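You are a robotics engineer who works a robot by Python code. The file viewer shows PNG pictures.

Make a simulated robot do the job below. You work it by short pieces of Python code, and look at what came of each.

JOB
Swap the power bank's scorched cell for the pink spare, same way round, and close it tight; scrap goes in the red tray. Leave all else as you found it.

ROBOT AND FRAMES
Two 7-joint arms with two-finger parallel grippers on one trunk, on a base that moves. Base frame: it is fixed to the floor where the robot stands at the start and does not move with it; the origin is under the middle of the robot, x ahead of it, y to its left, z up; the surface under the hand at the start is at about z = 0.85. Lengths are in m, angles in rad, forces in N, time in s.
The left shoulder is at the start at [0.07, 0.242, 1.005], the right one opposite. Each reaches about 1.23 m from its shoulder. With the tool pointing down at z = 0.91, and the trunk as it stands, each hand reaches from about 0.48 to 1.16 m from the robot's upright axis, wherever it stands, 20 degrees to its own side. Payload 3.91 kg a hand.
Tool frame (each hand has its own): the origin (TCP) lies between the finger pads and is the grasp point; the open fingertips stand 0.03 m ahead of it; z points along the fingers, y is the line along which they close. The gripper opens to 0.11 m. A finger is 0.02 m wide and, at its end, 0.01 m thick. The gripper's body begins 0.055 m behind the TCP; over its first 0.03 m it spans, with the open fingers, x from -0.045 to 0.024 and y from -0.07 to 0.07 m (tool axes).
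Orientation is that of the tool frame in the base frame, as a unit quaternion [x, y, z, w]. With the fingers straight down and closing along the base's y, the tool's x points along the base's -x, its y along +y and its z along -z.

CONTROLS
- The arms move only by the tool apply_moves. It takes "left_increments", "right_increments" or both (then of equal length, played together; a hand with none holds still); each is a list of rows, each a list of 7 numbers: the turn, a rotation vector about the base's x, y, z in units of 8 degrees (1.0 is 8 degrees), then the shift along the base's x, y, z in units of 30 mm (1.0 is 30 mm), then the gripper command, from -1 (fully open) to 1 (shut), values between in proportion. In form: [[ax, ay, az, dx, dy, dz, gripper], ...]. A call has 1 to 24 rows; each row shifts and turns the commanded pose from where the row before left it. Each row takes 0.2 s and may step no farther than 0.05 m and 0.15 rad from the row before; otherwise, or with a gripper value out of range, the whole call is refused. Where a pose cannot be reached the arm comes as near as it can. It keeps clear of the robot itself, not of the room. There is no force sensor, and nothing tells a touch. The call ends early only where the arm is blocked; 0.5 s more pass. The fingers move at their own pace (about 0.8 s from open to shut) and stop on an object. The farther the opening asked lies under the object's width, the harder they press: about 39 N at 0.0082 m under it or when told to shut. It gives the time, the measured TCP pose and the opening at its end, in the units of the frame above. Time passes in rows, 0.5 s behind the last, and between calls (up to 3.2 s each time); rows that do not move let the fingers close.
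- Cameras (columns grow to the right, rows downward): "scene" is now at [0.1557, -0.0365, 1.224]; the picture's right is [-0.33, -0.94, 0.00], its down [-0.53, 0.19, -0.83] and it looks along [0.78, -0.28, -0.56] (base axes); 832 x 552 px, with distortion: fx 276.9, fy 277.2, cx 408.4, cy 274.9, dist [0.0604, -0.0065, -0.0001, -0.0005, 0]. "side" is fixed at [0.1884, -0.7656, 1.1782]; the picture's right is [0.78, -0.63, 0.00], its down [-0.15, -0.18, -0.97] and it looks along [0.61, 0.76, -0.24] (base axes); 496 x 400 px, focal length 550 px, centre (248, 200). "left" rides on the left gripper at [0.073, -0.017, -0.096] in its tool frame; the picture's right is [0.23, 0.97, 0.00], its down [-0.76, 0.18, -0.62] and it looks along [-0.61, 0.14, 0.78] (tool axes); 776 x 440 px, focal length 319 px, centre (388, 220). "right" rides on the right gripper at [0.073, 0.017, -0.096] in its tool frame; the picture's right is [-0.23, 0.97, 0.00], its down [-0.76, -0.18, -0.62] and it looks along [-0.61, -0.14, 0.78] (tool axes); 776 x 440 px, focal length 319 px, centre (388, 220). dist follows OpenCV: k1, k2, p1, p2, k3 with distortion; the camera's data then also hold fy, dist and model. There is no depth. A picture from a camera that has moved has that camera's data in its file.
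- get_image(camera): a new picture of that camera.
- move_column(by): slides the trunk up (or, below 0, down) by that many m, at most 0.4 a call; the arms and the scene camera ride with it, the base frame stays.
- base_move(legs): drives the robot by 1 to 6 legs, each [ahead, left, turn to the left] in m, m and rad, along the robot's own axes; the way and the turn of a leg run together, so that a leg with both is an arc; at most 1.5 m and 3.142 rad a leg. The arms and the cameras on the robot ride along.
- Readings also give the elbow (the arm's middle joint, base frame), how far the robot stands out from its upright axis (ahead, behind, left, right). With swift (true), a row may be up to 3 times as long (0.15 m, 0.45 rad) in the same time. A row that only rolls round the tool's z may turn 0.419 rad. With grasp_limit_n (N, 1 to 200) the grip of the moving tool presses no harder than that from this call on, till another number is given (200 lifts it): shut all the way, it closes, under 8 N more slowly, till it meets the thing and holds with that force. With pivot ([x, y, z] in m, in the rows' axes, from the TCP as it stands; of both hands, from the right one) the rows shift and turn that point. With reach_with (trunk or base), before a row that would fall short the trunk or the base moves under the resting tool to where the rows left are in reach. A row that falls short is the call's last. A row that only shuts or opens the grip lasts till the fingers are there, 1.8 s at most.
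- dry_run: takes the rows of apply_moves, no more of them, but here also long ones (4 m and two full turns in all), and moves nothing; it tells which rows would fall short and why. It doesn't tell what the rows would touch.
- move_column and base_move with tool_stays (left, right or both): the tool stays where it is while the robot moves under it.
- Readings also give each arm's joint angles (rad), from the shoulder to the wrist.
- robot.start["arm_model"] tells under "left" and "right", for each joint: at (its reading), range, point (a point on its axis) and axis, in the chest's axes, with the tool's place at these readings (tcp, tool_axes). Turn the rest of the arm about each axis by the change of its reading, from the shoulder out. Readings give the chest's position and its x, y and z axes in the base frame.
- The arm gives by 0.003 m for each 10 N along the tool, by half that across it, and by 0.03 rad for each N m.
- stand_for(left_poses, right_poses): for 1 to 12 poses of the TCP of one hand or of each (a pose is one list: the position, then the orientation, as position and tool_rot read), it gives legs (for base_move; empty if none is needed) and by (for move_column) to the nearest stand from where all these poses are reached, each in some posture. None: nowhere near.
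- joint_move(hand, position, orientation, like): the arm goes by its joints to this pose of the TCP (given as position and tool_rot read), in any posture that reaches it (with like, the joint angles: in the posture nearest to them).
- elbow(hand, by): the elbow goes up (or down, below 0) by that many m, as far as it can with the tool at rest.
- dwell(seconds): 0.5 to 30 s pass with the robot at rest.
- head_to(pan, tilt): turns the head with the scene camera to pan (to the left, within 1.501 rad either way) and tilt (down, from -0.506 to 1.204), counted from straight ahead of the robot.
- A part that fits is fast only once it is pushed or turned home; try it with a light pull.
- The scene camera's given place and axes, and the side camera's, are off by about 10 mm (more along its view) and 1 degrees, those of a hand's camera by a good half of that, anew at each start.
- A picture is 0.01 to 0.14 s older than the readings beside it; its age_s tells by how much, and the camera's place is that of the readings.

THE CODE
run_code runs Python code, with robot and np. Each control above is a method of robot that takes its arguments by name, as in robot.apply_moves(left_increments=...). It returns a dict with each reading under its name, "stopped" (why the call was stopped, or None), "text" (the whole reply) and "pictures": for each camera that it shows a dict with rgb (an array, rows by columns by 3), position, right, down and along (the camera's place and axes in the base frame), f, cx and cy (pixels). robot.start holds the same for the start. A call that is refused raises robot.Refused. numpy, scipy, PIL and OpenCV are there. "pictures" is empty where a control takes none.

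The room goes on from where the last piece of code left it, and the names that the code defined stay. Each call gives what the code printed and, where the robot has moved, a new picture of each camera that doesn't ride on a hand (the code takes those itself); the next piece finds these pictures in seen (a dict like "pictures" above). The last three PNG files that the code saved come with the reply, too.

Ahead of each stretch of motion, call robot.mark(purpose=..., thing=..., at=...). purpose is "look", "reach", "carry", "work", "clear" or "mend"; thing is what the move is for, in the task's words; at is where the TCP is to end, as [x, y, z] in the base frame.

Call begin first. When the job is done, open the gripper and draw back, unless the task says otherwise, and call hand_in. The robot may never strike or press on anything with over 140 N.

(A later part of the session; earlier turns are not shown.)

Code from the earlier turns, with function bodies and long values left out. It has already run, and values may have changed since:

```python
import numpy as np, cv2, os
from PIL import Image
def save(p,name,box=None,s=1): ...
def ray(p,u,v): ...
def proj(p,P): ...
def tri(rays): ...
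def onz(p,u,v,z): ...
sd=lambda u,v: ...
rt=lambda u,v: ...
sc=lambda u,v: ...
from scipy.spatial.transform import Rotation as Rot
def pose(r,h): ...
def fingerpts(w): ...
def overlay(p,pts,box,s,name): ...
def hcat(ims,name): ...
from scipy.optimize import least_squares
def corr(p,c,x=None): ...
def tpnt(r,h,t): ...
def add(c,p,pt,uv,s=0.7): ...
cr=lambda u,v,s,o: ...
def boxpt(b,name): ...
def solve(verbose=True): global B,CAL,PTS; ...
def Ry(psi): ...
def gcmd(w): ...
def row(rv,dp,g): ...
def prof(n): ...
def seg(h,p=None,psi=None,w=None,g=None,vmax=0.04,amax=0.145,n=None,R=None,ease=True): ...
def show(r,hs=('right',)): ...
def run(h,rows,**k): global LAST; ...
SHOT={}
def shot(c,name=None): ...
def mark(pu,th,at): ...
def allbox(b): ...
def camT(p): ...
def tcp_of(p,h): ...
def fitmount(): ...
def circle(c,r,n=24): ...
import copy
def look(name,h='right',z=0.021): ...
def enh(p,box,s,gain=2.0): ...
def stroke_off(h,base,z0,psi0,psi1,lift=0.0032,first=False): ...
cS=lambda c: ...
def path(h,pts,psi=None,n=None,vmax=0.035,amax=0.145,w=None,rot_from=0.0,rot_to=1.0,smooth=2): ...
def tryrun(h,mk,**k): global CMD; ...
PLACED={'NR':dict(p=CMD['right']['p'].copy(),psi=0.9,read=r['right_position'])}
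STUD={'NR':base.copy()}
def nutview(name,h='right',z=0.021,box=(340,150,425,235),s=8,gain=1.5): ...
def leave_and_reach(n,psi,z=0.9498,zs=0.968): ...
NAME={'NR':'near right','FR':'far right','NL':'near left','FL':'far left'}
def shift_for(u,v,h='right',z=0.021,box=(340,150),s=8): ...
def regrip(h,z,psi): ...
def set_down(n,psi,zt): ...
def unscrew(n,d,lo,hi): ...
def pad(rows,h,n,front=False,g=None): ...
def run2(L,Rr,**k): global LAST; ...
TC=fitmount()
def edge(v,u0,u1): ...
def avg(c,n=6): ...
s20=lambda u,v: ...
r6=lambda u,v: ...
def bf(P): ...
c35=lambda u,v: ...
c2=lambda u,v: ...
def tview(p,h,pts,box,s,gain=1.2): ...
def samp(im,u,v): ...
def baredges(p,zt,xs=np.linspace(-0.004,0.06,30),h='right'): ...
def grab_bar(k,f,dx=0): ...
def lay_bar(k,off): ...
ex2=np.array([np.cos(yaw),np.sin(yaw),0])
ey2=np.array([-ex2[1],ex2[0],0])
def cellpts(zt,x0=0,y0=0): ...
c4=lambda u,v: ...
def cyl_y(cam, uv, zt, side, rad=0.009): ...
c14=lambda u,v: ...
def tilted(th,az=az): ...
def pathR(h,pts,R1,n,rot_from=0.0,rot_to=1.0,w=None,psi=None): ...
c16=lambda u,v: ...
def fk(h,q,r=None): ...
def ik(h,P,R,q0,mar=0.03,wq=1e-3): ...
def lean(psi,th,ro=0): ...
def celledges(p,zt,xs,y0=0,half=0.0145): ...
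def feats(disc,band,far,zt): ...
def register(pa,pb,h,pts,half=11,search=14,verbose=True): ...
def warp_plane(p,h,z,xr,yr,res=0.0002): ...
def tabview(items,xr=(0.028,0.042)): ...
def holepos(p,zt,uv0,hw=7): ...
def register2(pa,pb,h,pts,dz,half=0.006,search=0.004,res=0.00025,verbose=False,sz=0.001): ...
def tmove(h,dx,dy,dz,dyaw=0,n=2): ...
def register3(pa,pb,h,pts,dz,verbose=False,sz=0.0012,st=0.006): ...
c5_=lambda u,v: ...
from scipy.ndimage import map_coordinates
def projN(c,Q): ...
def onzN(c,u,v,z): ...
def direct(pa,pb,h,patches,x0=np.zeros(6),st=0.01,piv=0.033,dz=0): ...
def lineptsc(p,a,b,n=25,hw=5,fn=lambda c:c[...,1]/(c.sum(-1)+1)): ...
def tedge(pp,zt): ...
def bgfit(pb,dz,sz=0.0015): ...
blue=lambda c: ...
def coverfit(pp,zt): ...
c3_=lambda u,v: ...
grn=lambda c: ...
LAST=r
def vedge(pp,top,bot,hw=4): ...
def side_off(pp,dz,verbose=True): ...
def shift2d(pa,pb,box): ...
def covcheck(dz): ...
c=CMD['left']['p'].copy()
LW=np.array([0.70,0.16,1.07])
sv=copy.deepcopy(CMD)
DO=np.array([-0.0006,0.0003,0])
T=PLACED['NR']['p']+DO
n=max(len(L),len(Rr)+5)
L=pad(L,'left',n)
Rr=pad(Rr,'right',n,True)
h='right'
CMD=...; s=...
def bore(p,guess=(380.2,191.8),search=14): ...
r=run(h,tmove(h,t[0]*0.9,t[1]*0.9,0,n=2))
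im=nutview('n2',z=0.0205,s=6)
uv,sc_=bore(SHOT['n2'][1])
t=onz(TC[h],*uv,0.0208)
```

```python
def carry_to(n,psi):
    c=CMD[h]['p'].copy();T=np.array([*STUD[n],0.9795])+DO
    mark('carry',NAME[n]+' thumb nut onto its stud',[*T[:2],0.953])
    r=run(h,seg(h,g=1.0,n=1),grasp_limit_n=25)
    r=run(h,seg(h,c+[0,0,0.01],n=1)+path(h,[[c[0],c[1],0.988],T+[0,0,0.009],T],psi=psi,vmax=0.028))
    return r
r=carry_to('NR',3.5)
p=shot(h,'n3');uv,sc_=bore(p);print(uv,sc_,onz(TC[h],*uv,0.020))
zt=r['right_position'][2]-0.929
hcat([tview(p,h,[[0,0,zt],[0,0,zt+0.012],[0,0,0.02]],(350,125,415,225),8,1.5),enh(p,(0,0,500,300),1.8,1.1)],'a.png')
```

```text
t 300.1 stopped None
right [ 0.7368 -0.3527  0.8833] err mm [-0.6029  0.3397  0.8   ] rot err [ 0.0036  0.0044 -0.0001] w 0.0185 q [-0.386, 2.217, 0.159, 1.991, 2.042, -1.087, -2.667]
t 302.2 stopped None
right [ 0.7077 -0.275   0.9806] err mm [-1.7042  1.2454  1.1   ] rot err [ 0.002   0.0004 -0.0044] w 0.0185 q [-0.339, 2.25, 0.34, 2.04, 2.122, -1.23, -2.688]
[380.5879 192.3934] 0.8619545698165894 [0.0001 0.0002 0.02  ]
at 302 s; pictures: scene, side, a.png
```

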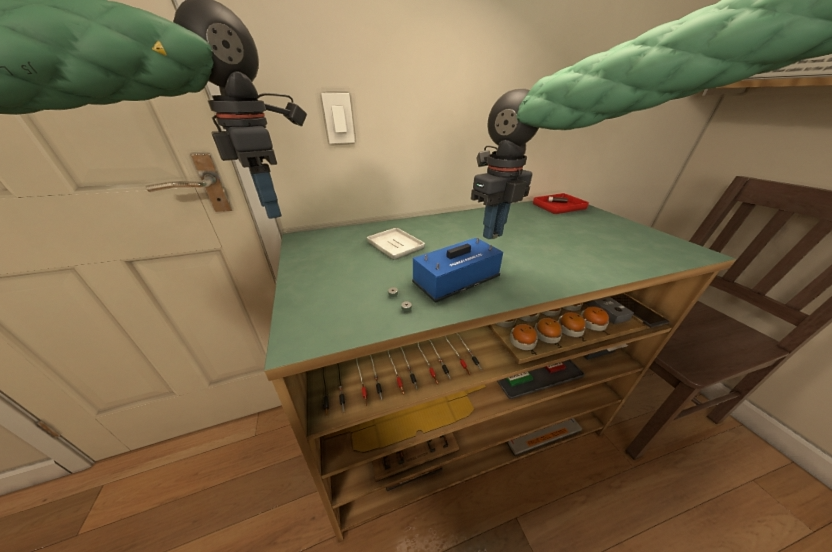

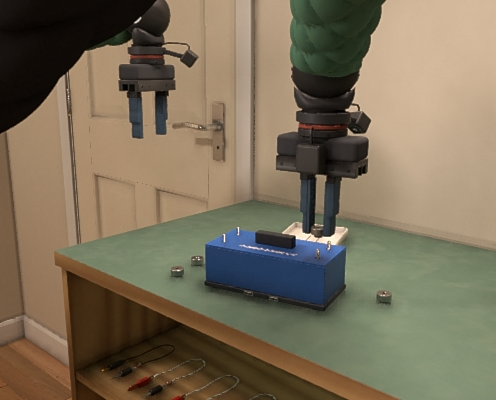

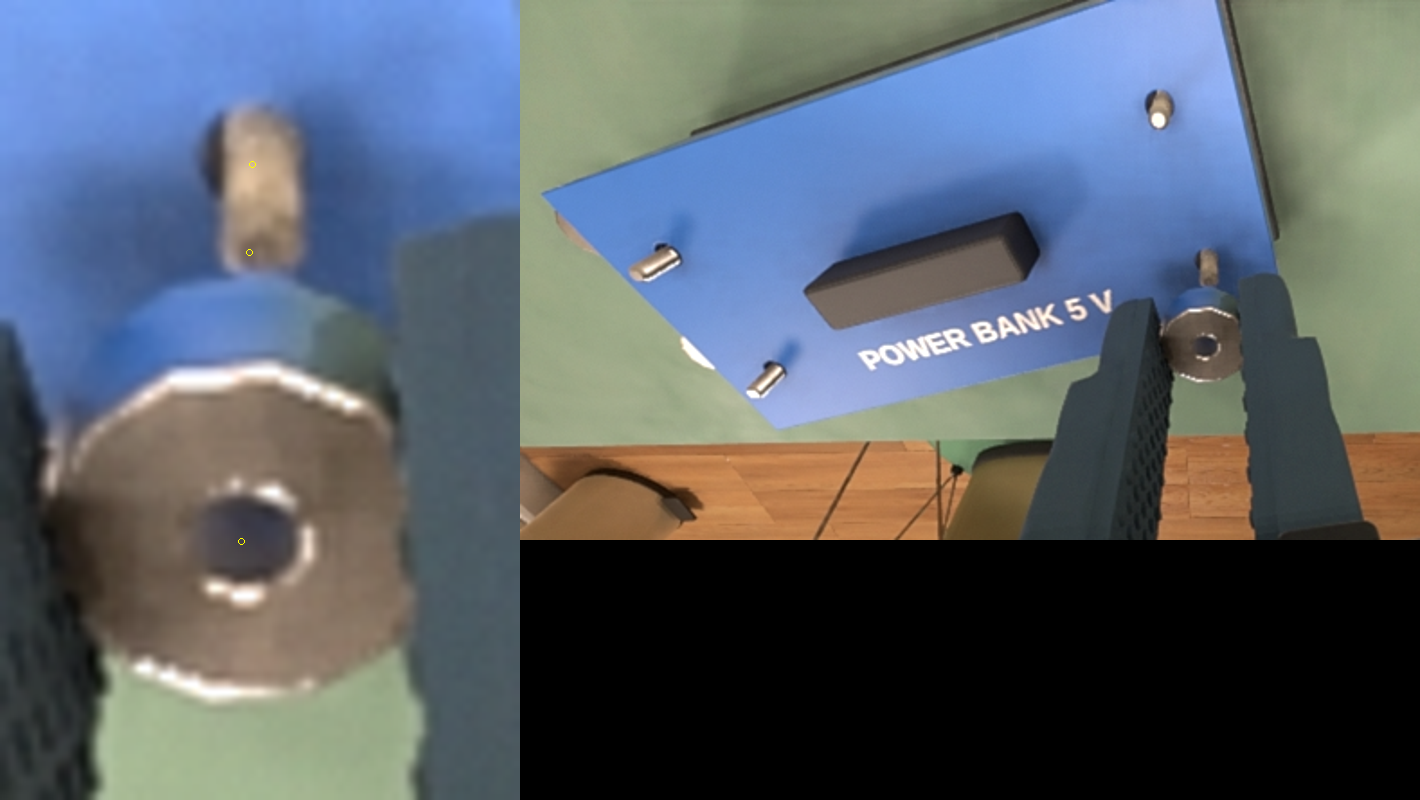

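```python
def studfit(tips,zt,target):
    """tips: {name:(u,v)} -> target stud in the tool frame"""
    loc={'NR':(-.021,-.074),'FR':(.021,-.074),'NL':(-.021,.074),'FL':(.021,.074)}
    Rw=CMD[h]['R'].inv();t0=np.array(loc[target])
    base_={k:Rw.apply((v[0]-t0[0])*ex2+(v[1]-t0[1])*ey2) for k,v in loc.items()}
    def res(x): return np.r_[np.concatenate([(proj(TC[h],Rot.from_rotvec([x[4],x[5],x[3]]).apply(base_[k])+[x[0],x[1],zt+x[2]])-uv)/(0.4 if k[1]==target[1] else 0.8) for k,uv in tips.items()]),x[2]/.001,x[3]/.01,x[4]/.005,x[5]/.005]
    s=least_squares(res,np.zeros(6),x_scale=1e-3);print('stud',np.round(s.x[:3]*1000,2),s.x[3:],np.round(s.fun[:-4],1));return np.array([s.x[0],s.x[1],zt+s.x[2]])
hcat([enh(p,(340,45,370,80),12,1.0),enh(p,(52,130,97,165),10,1.0),enh(p,(118,195,155,230),10,1.0)],'a.png')
```

```text
at 302 s; pictures: a.png
```

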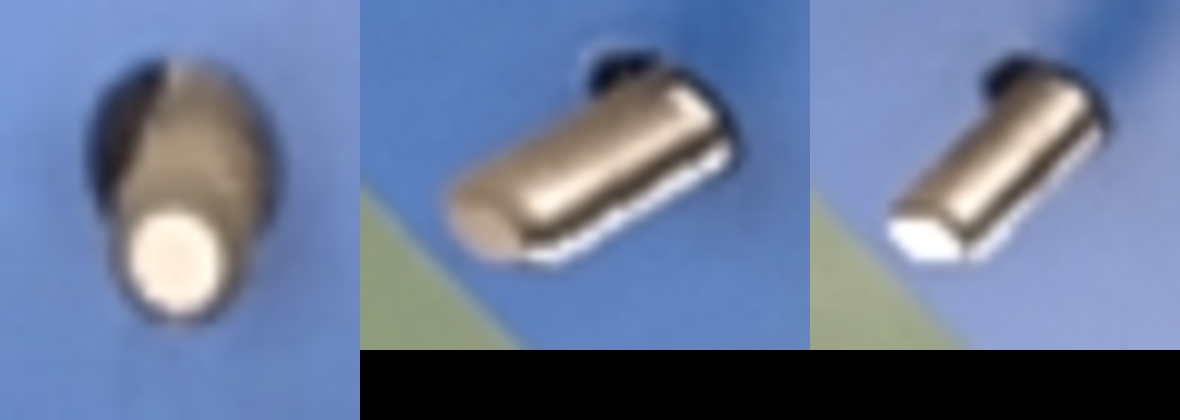

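```python
st=studfit({'NR':cr(262,250,8,(350,125)),'FR':cr(175,262,12,(340,45)),'FL':cr(125,230,10,(52,130)),'NL':cr(117,238,10,(118,195))},zt,'NR')
bo=onz(TC[h],*uv,0.020);print('bore',bo)
def track(p0,p1,st,patches,dz):
    x=direct(p0,p1,h,patches,dz=dz,piv=st[2]+dz,st=0.004)
    return st+[x[0],x[1],dz+x[2]]
zc=st[2]+0.012
PT=[(345,55,365,75,st[2]+0.003),(185,185,225,210,zc),(235,175,290,198,zc),(295,158,332,182,zc),(60,135,92,160,st[2]+0.006),(122,200,150,224,st[2]+0.006)]
P0=p
e=st-bo
dz=-(st[2]-0.0325-0.003)
r=run(h,tmove(h,e[0],e[1],dz,n=3))
p=shot(h,'n4');s1_=track(P0,p,st,PT,dz);print('stud now',s1_,'err mm',(s1_-bo)[:2]*1000,'gap',s1_[2]-0.0325)
s=shot('side');enh(s,(295,215,345,270),10,1.4).save('a.png')
```

```text
stud [-0.25  0.62  0.32] [ 0.0035 -0.0007  0.0007] [-0.4  0.4  0.3 -0.4  0.1  0.3  0.   0. ]
bore [0.0001 0.0002 0.02  ]
t 303.0 stopped None
right [ 0.7086 -0.2749  0.9646] err mm [-0.6362  1.8596  1.5232] rot err [ 0.0016  0.0023 -0.0044] w 0.0185 q [-0.358, 2.243, 0.335, 2.049, 2.101, -1.21, -2.679]
moved (tool) mm [-0.5  -1.73  0.63] yaw 0.0014 tilt [ 0.0035 -0.0079] sig [0.07 0.05 0.19 0.4  1.16 1.43] res [0.17, 0.05, 0.06, 0.21, 0.33, 0.34]
stud now [-0.0007 -0.0011  0.0361] err mm [-0.8347 -1.3119] gap 0.0036311837720385473
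at 303 s; pictures: scene, side, a.png
```

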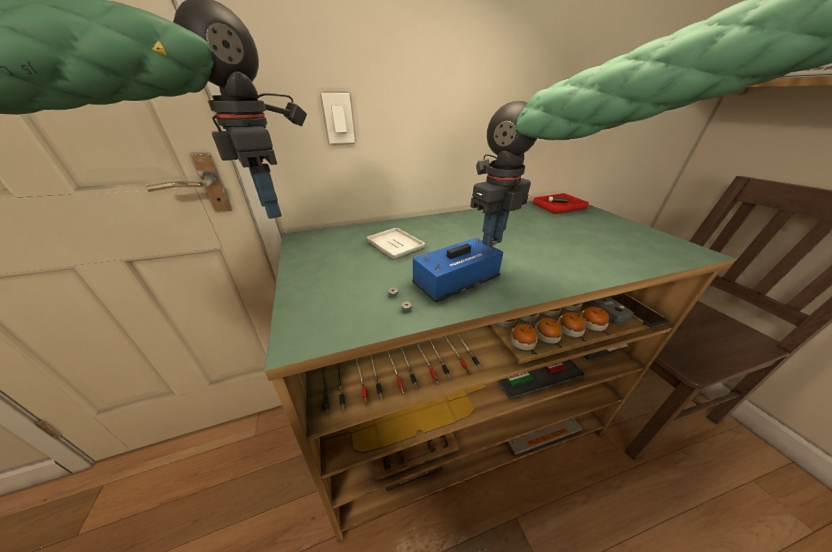

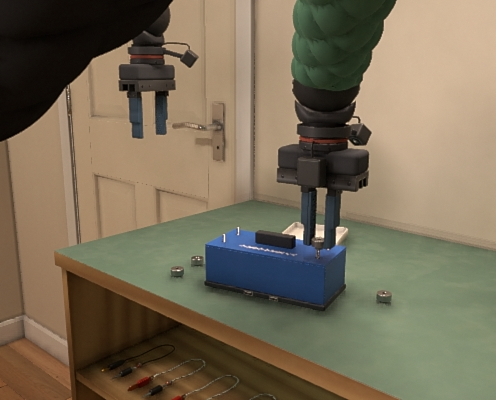

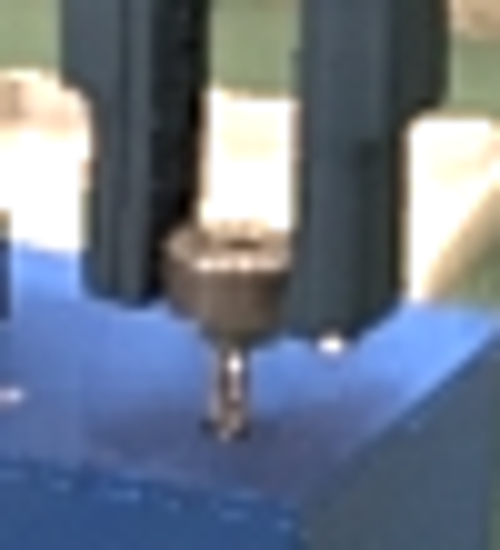

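```python
p=shot('right','n5');s_=shot('side','n5s')
print(np.round((track(P0,p,st,PT,dz)-bo)*1000,2), bore(p))
Image.fromarray(p['rgb']).save('a.png')
Image.fromarray(s_['rgb']).resize((992,800),Image.BICUBIC).save('b.png')
```

```text
moved (tool) mm [-0.49 -1.73  0.63] yaw 0.0013 tilt [ 0.0035 -0.008 ] sig [0.07 0.05 0.19 0.39 1.15 1.43] res [0.17, 0.05, 0.06, 0.21, 0.33, 0.35]
[-0.83 -1.31 16.13] (array([380.3606, 192.44  ]), 0.8636119365692139)
at 303 s; pictures: a.png, b.png
```

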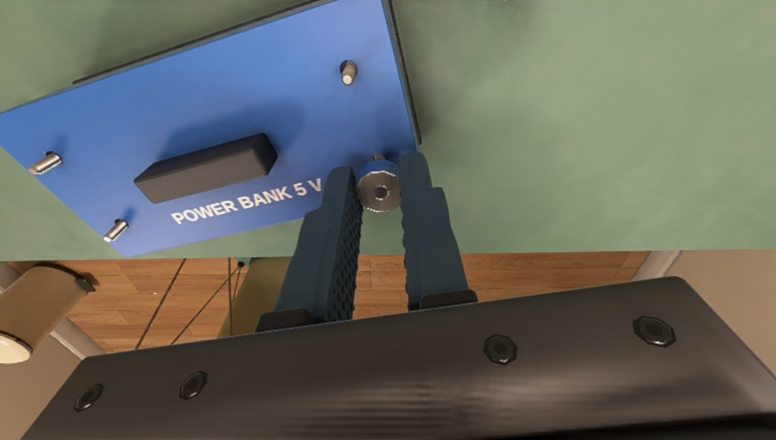

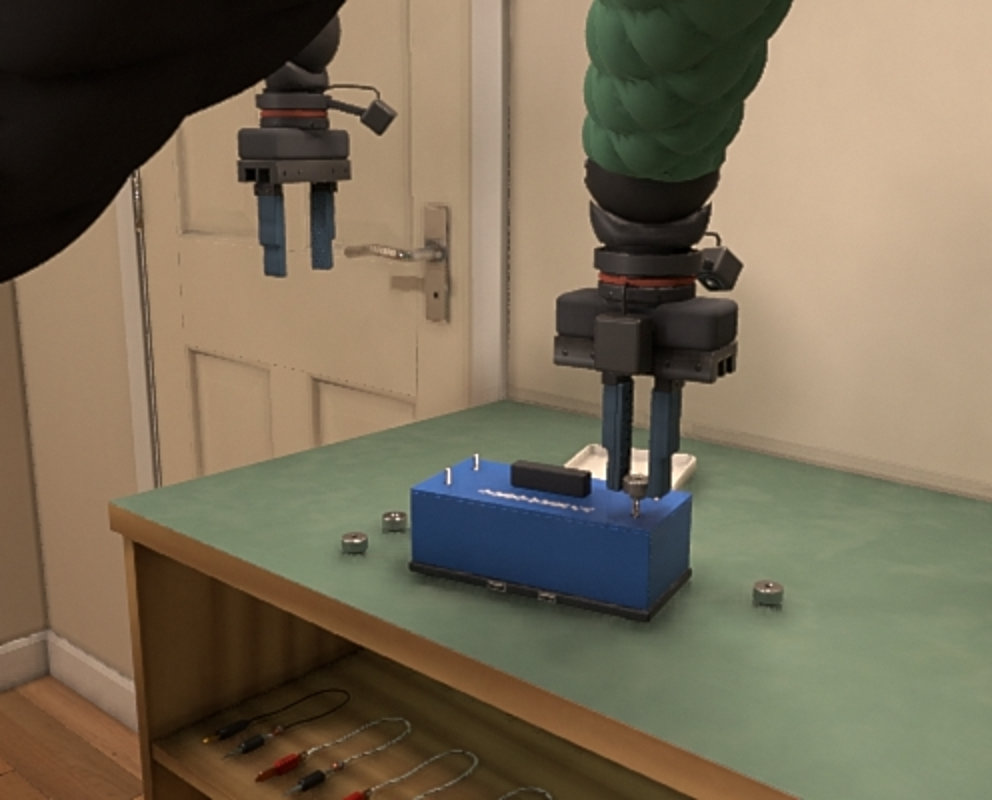

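```python
mark('carry','near right thumb nut onto its stud',[0.7085,-0.2757,0.9517])
r=run(h,tmove(h,-0.00062,-0.0010,-0.002,n=2));dz+=-0.002
p=shot('right','n6');s_=shot('side','n6s')
print(np.round((track(P0,p,st,PT,dz)-bo)*1000,2), bore(p))
hcat([enh(p,(330,130,440,230),7,1.5),enh(s_,(295,215,345,275),12,1.5)],'a.png')
```

```text
t 303.6 stopped None
right [ 0.7077 -0.2766  0.9632] err mm [-0.6048 -0.5594  2.1232] rot err [ 0.0016  0.0023 -0.0044] w 0.0185 q [-0.358, 2.243, 0.335, 2.053, 2.1, -1.206, -2.676]
moved (tool) mm [-0.05 -0.52  1.48] yaw 0.0014 tilt [ 0.0038 -0.0083] sig [0.07 0.05 0.18 0.4  1.14 1.44] res [0.14, 0.06, 0.07, 0.18, 0.34, 0.41]
[-0.39 -0.1  14.98] (array([380.2765, 192.4487]), 0.8350982666015625)
at 304 s; pictures: scene, side, a.png
```

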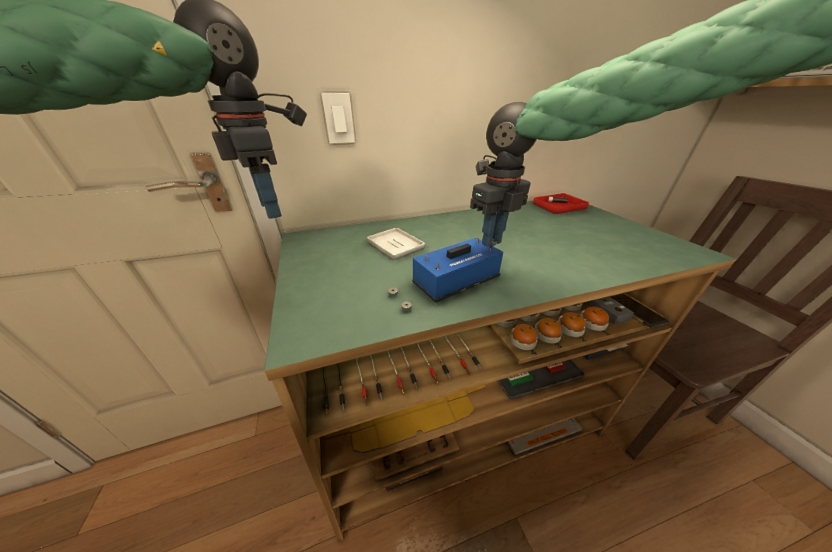

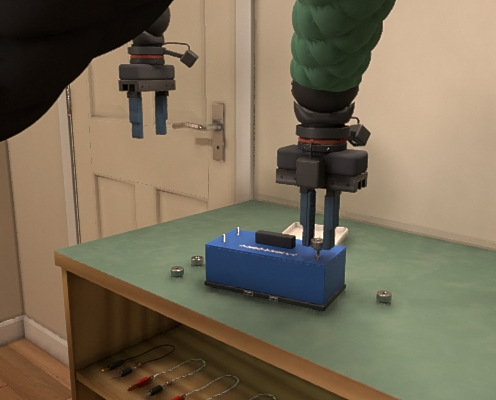

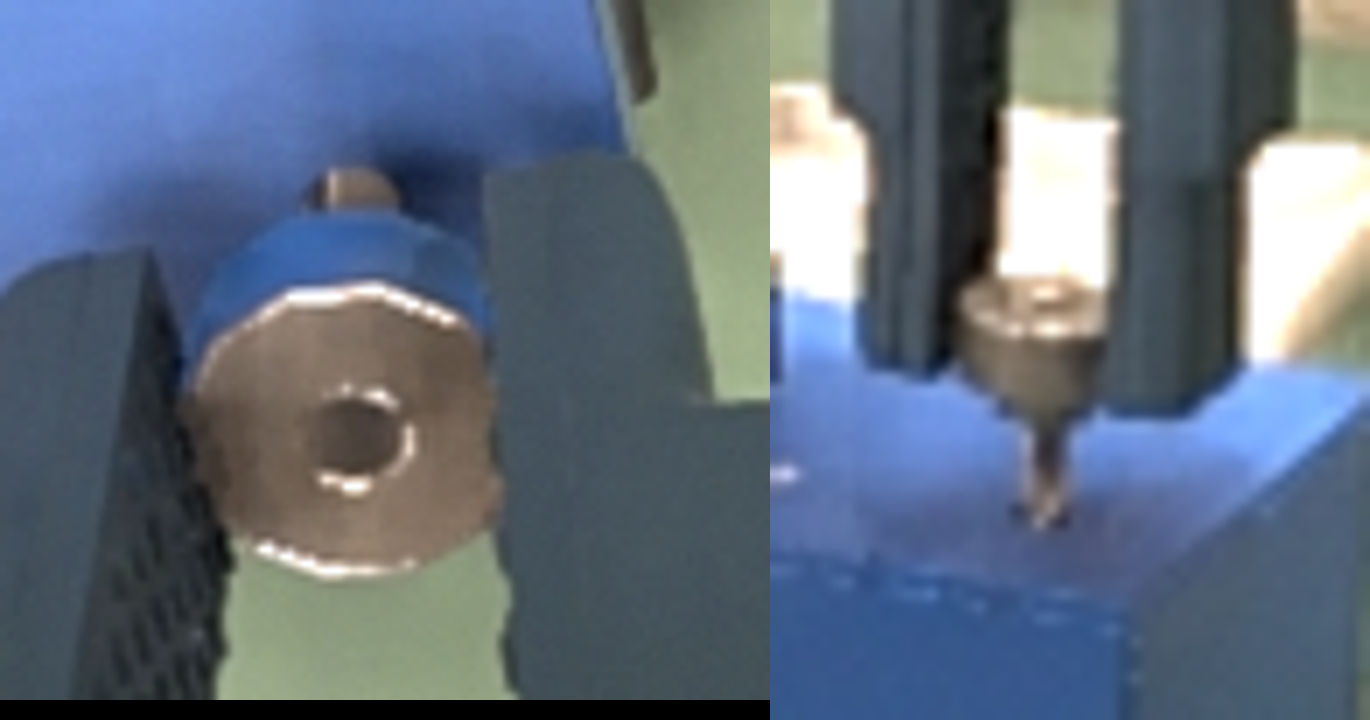

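```python
r=run(h,tmove(h,-0.0002,0,-0.0055,n=3));dz+=-0.0055
p=shot('right','n7');s_=shot('side','n7s')
print(np.round((track(P0,p,st,PT,dz)-bo)*1000,2), bore(p))
hcat([enh(p,(330,130,440,230),7,1.5),enh(s_,(295,215,345,275),12,1.5)],'a.png')
```

```text
t 304.5 stopped None
right [ 0.7067 -0.2751  0.957 ] err mm [-1.4175  1.0108  1.4232] rot err [ 0.002   0.0004 -0.0044] w 0.0185 q [-0.365, 2.241, 0.332, 2.058, 2.091, -1.197, -2.672]
moved (tool) mm [-0.06 -0.78  1.04] yaw 0.0018 tilt [ 0.0031 -0.0142] sig [0.07 0.05 0.18 0.4  1.11 1.48] res [0.2, 0.06, 0.09, 0.25, 0.41, 0.47]
[-0.4  -0.36  9.04] (array([380.3097, 192.4667]), 0.8121060132980347)
at 304 s; pictures: scene, side, a.png
```

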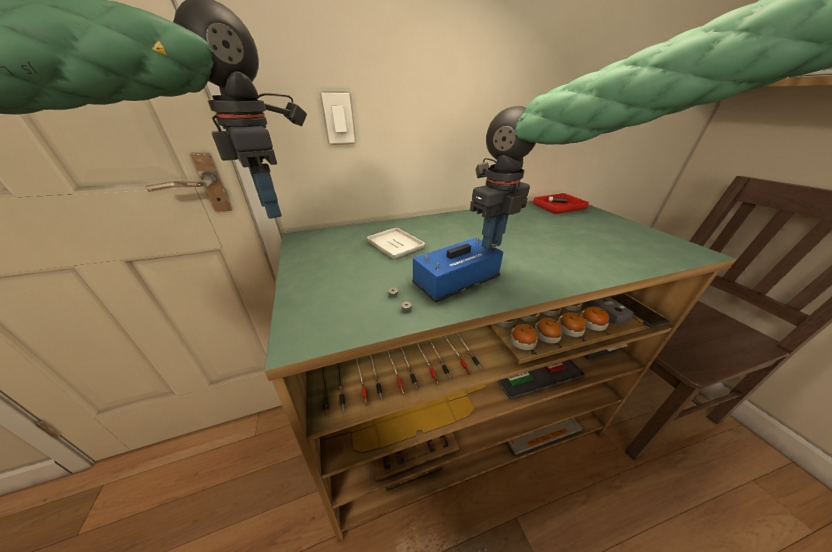

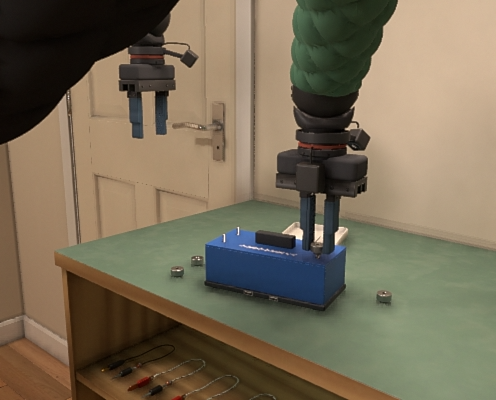

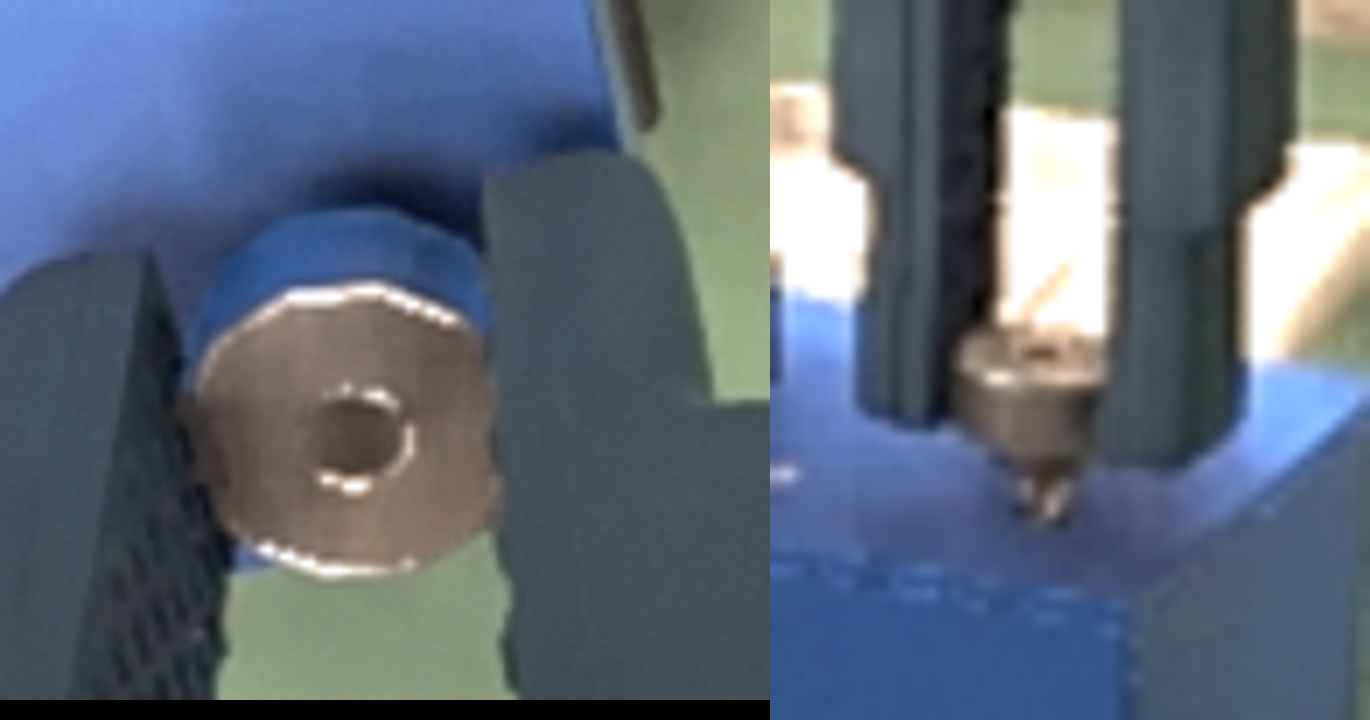

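```python
am=robot.start['arm_model']['right'];print([j['range'] for j in am['joints']] if 'joints' in am else am)
mark('work','screw on near right thumb nut',[0.708,-0.276,0.949])
r=run(h,tmove(h,-0.0002,-0.0001,-0.006,n=3));dz+=-0.006
p=shot('right','n8');s_=shot('side','n8s')
print(np.round((track(P0,p,st,PT,dz)-bo)*1000,2), bore(p))
hcat([enh(p,(330,130,440,230),7,1.5),enh(s_,(295,215,345,275),12,1.5)],'a.png')
```

```text
{'at': [-0.20647, 2.15932, 0.37158, 1.9792, 2.14082, -1.44461, 0.54699], 'range': [[-1.15192, 2.96706], [-0.40143, 2.56563], [-2.56563, 2.56563], [0.03491, 2.51327], [-2.86234, 2.86234], [-2.00713, 2.00713], [-3.00197, 3.00197]], 'point': [[0.0615, -0.1537, 0.0016], [0.0615, -0.2404, 0.0018], [0.0792, -0.3751, 0.0904], [0.1566, -0.6821, 0.3013], [0.3104, -0.6251, 0.3034], [0.5988, -0.4503, 0.2648], [0.5997, -0.4505, 0.2098]], 'axis': [[0.0, -1.0, 0.0021], [-0.9805, 0.0004, 0.1966], [0.1092, -0.8306, 0.5461], [-0.2037, 0.519, 0.8301], [0.8496, 0.5151, -0.1136], [0.5195, -0.8544, 0.0116], [0.0165, -0.0035, -0.9999]], 'slides': [False, False, False, False, False, False, False], 'tcp': [0.6019, -0.4509, 0.0749], 'tool_axes': [[-0.9999, 0.0005, -0.0165], [0.0006, 1.0, -0.0035], [0.0165, -0.0035, -0.9999]]}
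t 305.3 stopped None
right [ 0.7086 -0.2758  0.9542] err mm [0.7049 0.2873 4.6232] rot err [ 0.0023 -0.0016 -0.0044] w 0.0185 q [-0.37, 2.239, 0.332, 2.059, 2.084, -1.19, -2.669]
moved (tool) mm [-0.6  -0.96  3.05] yaw 0.0066 tilt [ 0.0055 -0.0195] sig [0.07 0.05 0.17 0.4  1.07 1.44] res [0.23, 0.09, 0.11, 0.32, 0.43, 0.58]
[-0.94 -0.53  5.05] (array([380.5422, 192.4387]), 0.9149865508079529)
at 305 s; pictures: scene, side, a.png
```

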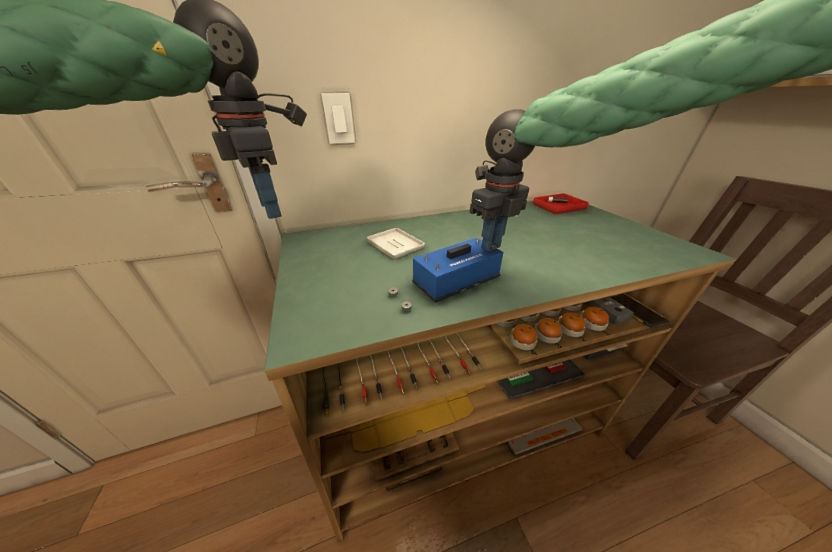

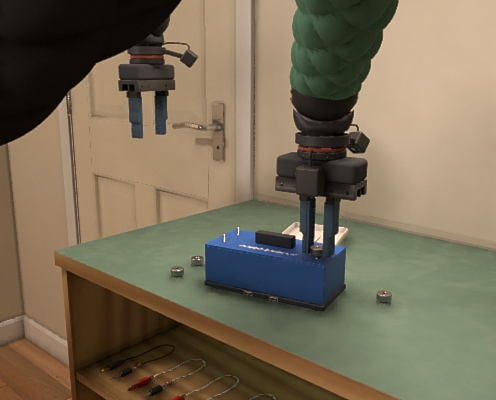

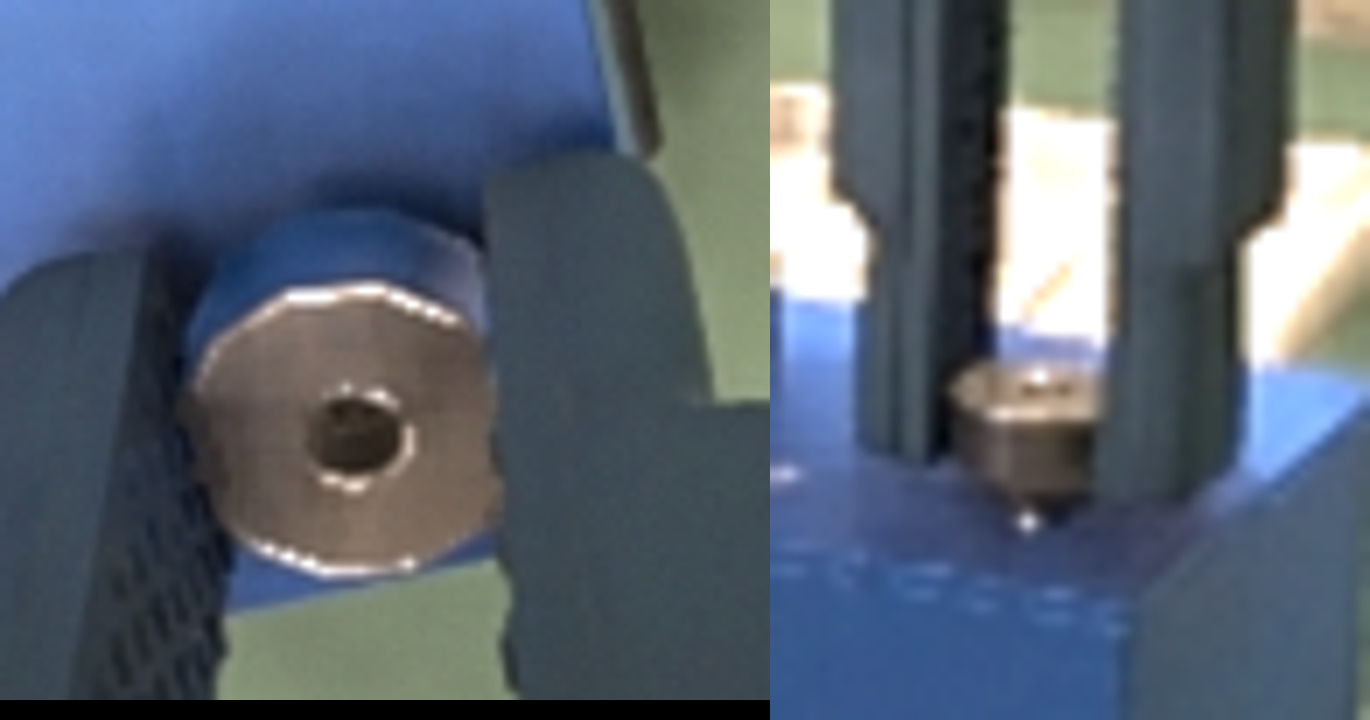

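```python
r=run(h,seg(h,CMD[h]['p']+[0,0,0.0008],psi=-2.0,amax=0.41))
p=shot('right','n9');s_=shot('side','n9s')
print(bore(p))
hcat([enh(p,(330,130,440,230),7,1.5),enh(s_,(295,215,345,275),12,1.5)],'a.png')
```

```text
t 309.0 stopped None
right [ 0.7082 -0.2754  0.951 ] err mm [0.3049 0.6873 0.6232] rot err [ 0.0012  0.0055 -0.0028] w 0.0185 q [-0.302, 2.443, 0.138, 2.058, 2.272, -1.014, 2.684]
(array([380.2123, 192.7233]), 0.38245484232902527)
at 309 s; pictures: scene, side, a.png
```

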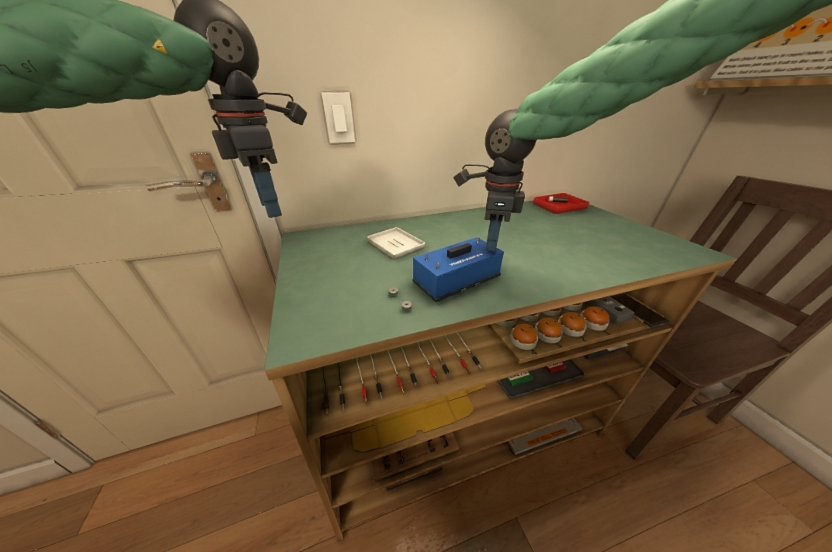

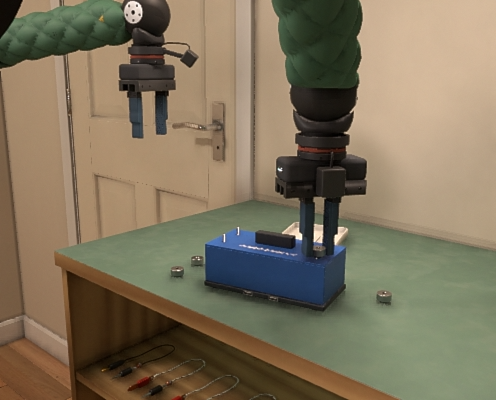

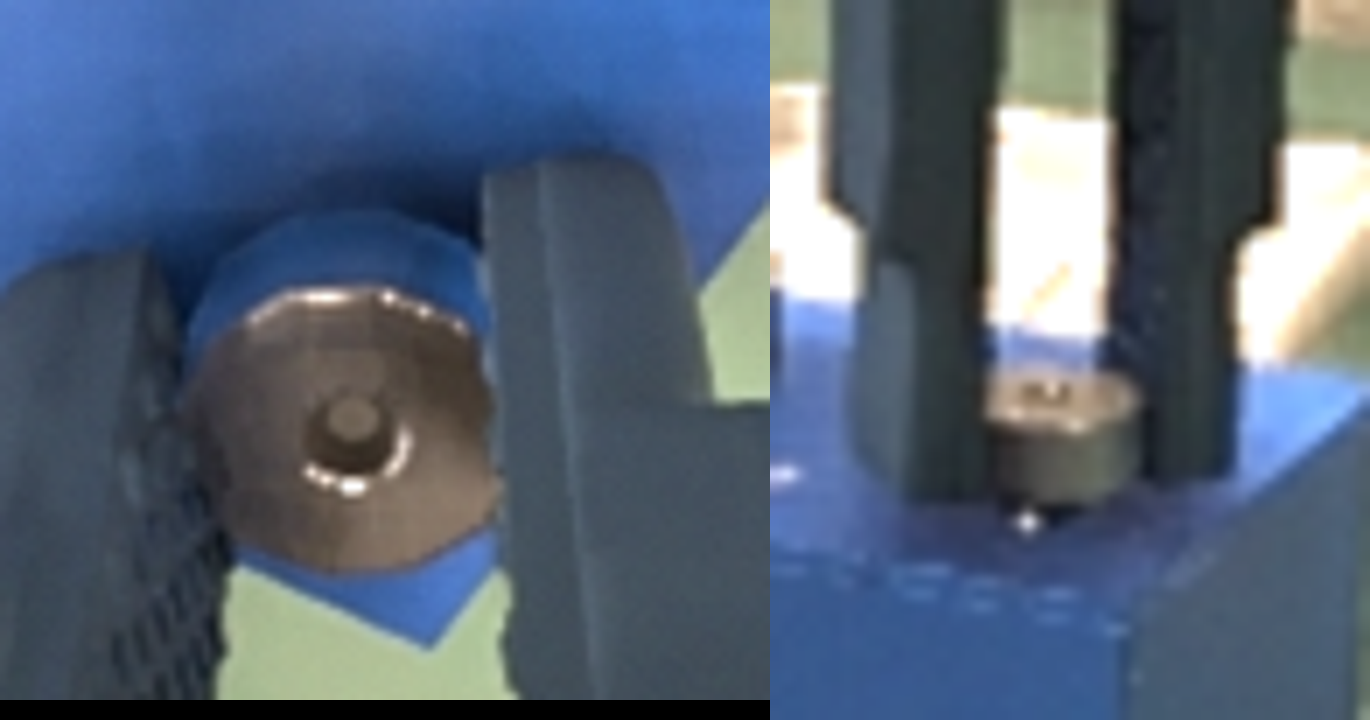

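```python
ims=[]
def boxmove(s_,ref='closed'):
    a=SHOT[ref][1]
    return np.round(shift2d(a,s_,(198,248,232,292)),2),np.round(shift2d(a,s_,(305,275,352,315)),2),np.round(shift2d(a,s_,(60,255,150,330)),2)
print(boxmove(s_))
for k,z in enumerate([0.9508,0.9502]):
    xy=CMD[h]['p'][:2].copy()
    rows=regrip(h,z,3.55)
    r=run(h,rows)
    p=shot('right',f'NRg{k}');ims.append(enh(p,(345,155,415,225),6,1.5))
    r=run(h,seg(h,[*xy,z-0.0006],psi=-2.05,amax=0.41))
    p=shot('right',f'NRs{k}');s_=shot('side');ims.append(enh(p,(345,155,415,225),6,1.5))
    print(boxmove(s_))
hcat(ims,'a.png')
```

```text
(array([ 0.01, -0.01]), array([-0.25,  0.46]), array([-0.17, -0.47]))
t 314.3 stopped None
right [ 0.707 -0.275  0.953] err mm [-0.8951  1.0873  2.2   ] rot err [0.0016 0.0024 0.0044] w 0.0189 q [-0.684, 1.988, 0.81, 2.058, 1.887, -1.491, -2.592]
t 317.7 stopped None
right [ 0.7064 -0.2768  0.9522] err mm [-1.4951 -0.7127  2.    ] rot err [ 0.0068  0.0042 -0.0032] w 0.0188 q [-0.311, 2.384, 0.183, 2.059, 2.217, -1.056, 2.777]
(array([-0.05, -0.01]), array([-0.31,  0.5 ]), array([-0.16, -0.47]))
t 322.6 stopped None
right [ 0.7061 -0.276   0.9534] err mm [-1.7951  0.0873  3.2   ] rot err [0.0035 0.0028 0.0005] w 0.019 q [-0.693, 1.981, 0.826, 2.059, 1.883, -1.499, -2.587]
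t 326.0 stopped None
right [ 0.7069 -0.2747  0.9523] err mm [-0.9951  1.3873  2.7   ] rot err [ 0.0013  0.0055 -0.0049] w 0.0186 q [-0.316, 2.382, 0.19, 2.059, 2.208, -1.063, 2.791]
(array([-0.04,  0.  ]), array([-0.27,  0.47]), array([-0.17, -0.48]))
at 326 s; pictures: scene, side, a.png
```

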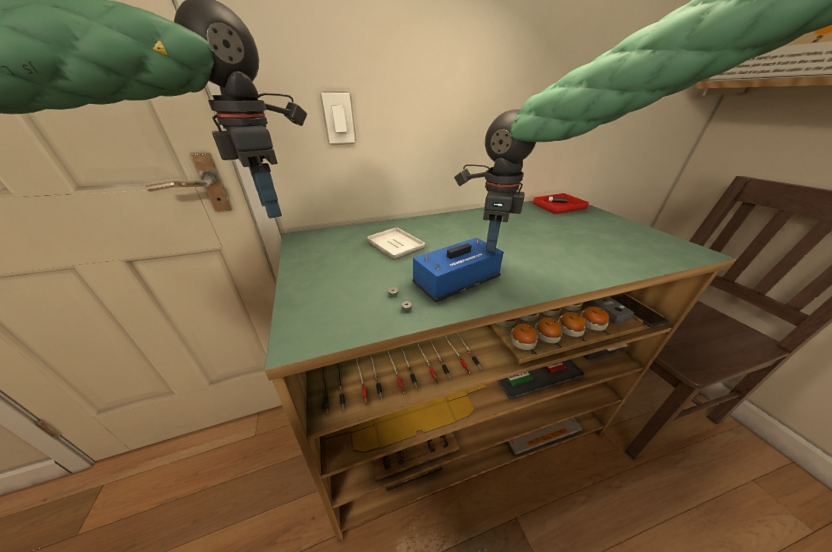

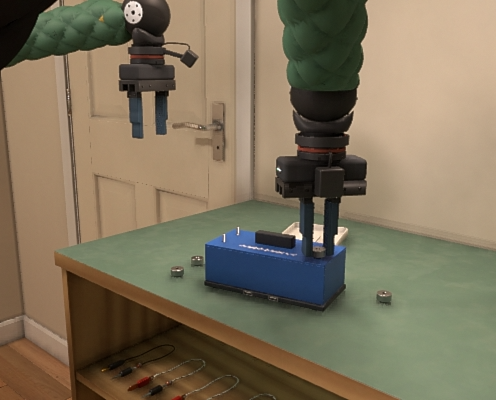

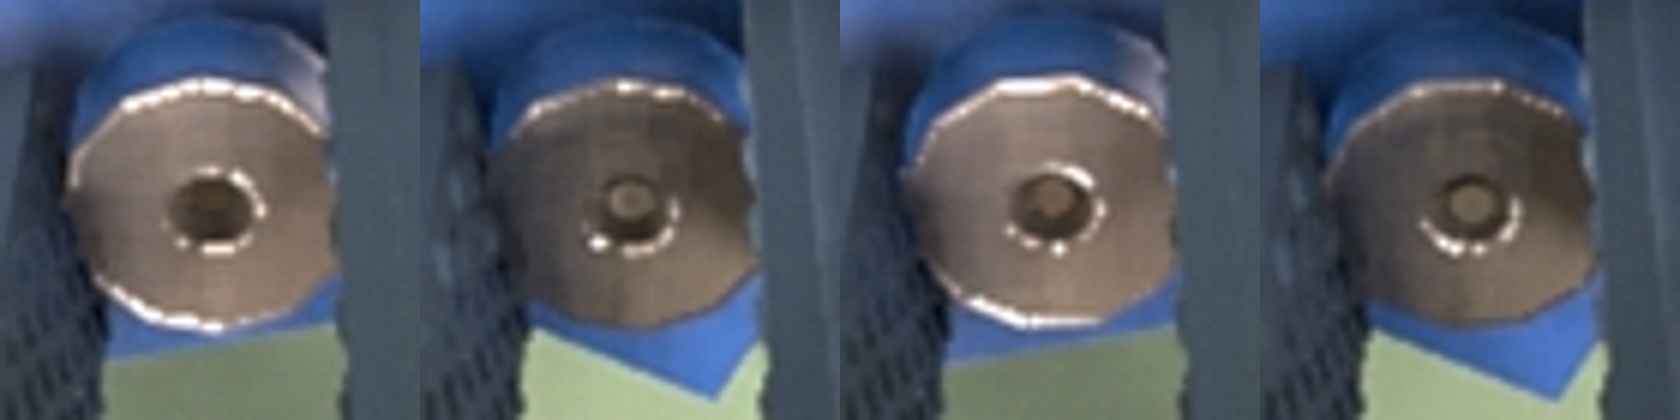

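```python
def rect(p,z=0.0215,half=0.014,n=280,gain=1.6,c=(0,0)):
    X,Y=np.meshgrid(np.linspace(half,-half,n),np.linspace(-half,half,n),indexing='ij')
    u,v=projN(TC[h],np.c_[X.ravel()+c[0],Y.ravel()+c[1],np.full(n*n,z)])
    im=np.stack([map_coordinates(p['rgb'][:,:,k].astype(float),[v-.5,u-.5],order=3) for k in range(3)],-1).reshape(n,n,3)
    return Image.fromarray(np.clip(im*gain,0,255).astype(np.uint8))
def yawerr(r):
    return (Rot.from_quat(r[h]['tool_rot'] if h in r and isinstance(r[h],dict) else r[h+'_tool_rot'])*CMD[h]['R'].inv()).as_rotvec()[2]
print([k for k in LAST.keys()])
xy=CMD[h]['p'][:2].copy();z=0.9496
r=run(h,seg(h,p=[*xy,z],w=0.029,n=2)+seg(h,psi=3.55,amax=0.41))
r=run(h,seg(h,w=0.008,n=1),grasp_limit_n=9)
ims=[];p=shot('right','NRt0');ims.append(rect(p))
r=run(h,seg(h,[*xy,z-0.0002],psi=1.25,amax=0.41))
p=shot('right','NRt1');ims.append(rect(p));s_=shot('side','NRt1s');print(boxmove(s_))
hcat(ims,'a.png')
```

```text
['stopped', 'text', 't', 'left_position', 'left_tool_rot', 'left_width', 'left_joint angles', 'left_elbow', 'right_position', 'right_tool_rot', 'right_width', 'right_joint angles', 'right_elbow', "right joints allow a turn about the tool's z of", 'trunk travel left (down, up)', 'robot x, y, heading', 'stands out', 'chest position', 'chest axes', 'head pan, tilt', 'pictures']
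t 330.3 stopped None
right [ 0.7072 -0.2748  0.9523] err mm [-0.6951  1.2873  2.7   ] rot err [-0.0016  0.0078 -0.0015] w 0.0288 q [-0.696, 1.984, 0.827, 2.056, 1.885, -1.501, -2.585]
t 331.5 stopped None
right [ 0.7067 -0.2763  0.9529] err mm [-1.1951 -0.2127  3.3   ] rot err [-0.0008  0.0039 -0.0038] w 0.02 q [-0.695, 1.983, 0.827, 2.058, 1.885, -1.499, -2.583]
t 333.5 stopped None
right [ 0.7067 -0.2757  0.9524] err mm [-1.1951  0.3873  3.    ] rot err [ 0.0016  0.0012 -0.0074] w 0.0191 q [-0.552, 2.049, 0.632, 2.061, 1.936, -1.401, -0.311]
(array([-0.04,  0.05]), array([-0.31,  0.36]), array([-0.17, -0.48]))
at 333 s; pictures: scene, side, a.png
```

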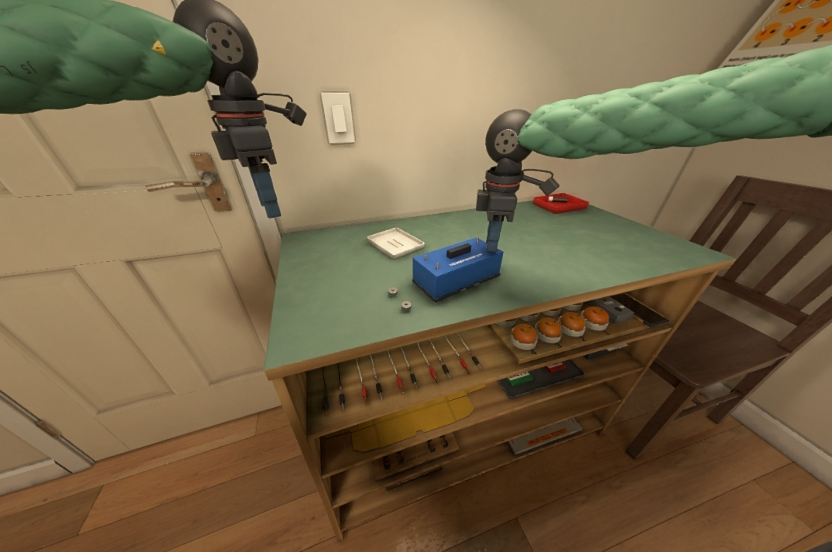

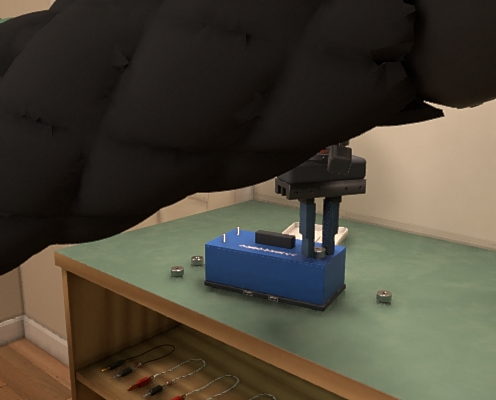

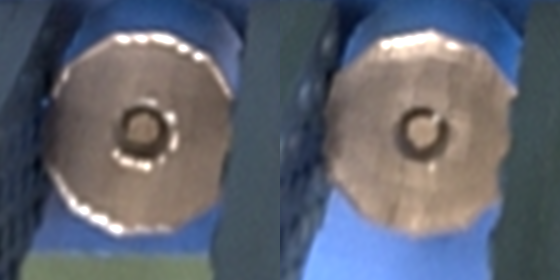

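```python
def yawerr(r): return (Rot.from_quat(r[h+'_tool_rot'])*CMD[h]['R'].inv()).as_rotvec()[2]
ims=[rect(SHOT['NRt1'][1])];b0=boxmove(SHOT['NRt1s'][1])
for k in range(5):
    r=run(h,seg(h,psi=CMD[h]['psi']-0.4,n=1))
    p=shot('right',f'NRt{k+2}');ims.append(rect(p));s_=shot('side');b=boxmove(s_);print(round(CMD[h]['psi'],2),b[0]-b0[0],b[1]-b0[1],round(yawerr(r),4))
    if np.abs(b[0]-b0[0]).max()>0.5: break
hcat(ims,'a.png')
```

```text
t 334.2 stopped None
right [ 0.7068 -0.2754  0.9523] err mm [-1.0951  0.6873  2.9   ] rot err [-0.0008  0.0018 -0.0006] w 0.02 q [-0.529, 2.065, 0.6, 2.061, 1.946, -1.386, 0.077]
0.85 [0.   0.01] [0.   0.04] -0.0006
t 334.9 stopped None
right [ 0.7069 -0.2754  0.9523] err mm [-0.9951  0.6873  2.9   ] rot err [ 0.0028 -0.0035 -0.0062] w 0.0201 q [-0.492, 2.087, 0.548, 2.063, 1.963, -1.351, 0.469]
0.45 [0.   0.03] [-0.03  0.26] -0.0062
t 335.7 stopped None
right [ 0.707  -0.2755  0.9522] err mm [-0.8951  0.5873  2.8   ] rot err [ 0.0001 -0.006  -0.    ] w 0.02 q [-0.469, 2.108, 0.51, 2.063, 1.977, -1.326, 0.853]
0.05 [0.01 0.02] [-0.06  0.3 ] -0.0
t 336.2 stopped None
right [ 0.7077 -0.2758  0.9523] err mm [-0.1951  0.2873  2.9   ] rot err [-0.0082 -0.0006  0.0003] w 0.0204 q [-0.438, 2.15, 0.456, 2.059, 2.005, -1.293, 1.236]
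-0.35 [0.02 0.03] [-0.04  0.19] 0.0003
t 336.9 stopped None
right [ 0.7074 -0.2758  0.9522] err mm [-0.4951  0.2873  2.8   ] rot err [-0.0089 -0.0008 -0.0062] w 0.02 q [-0.408, 2.183, 0.407, 2.059, 2.032, -1.257, 1.623]
-0.75 [0.02 0.16] [ 0.04 -0.05] -0.0062
at 337 s; pictures: scene, side, a.png
```

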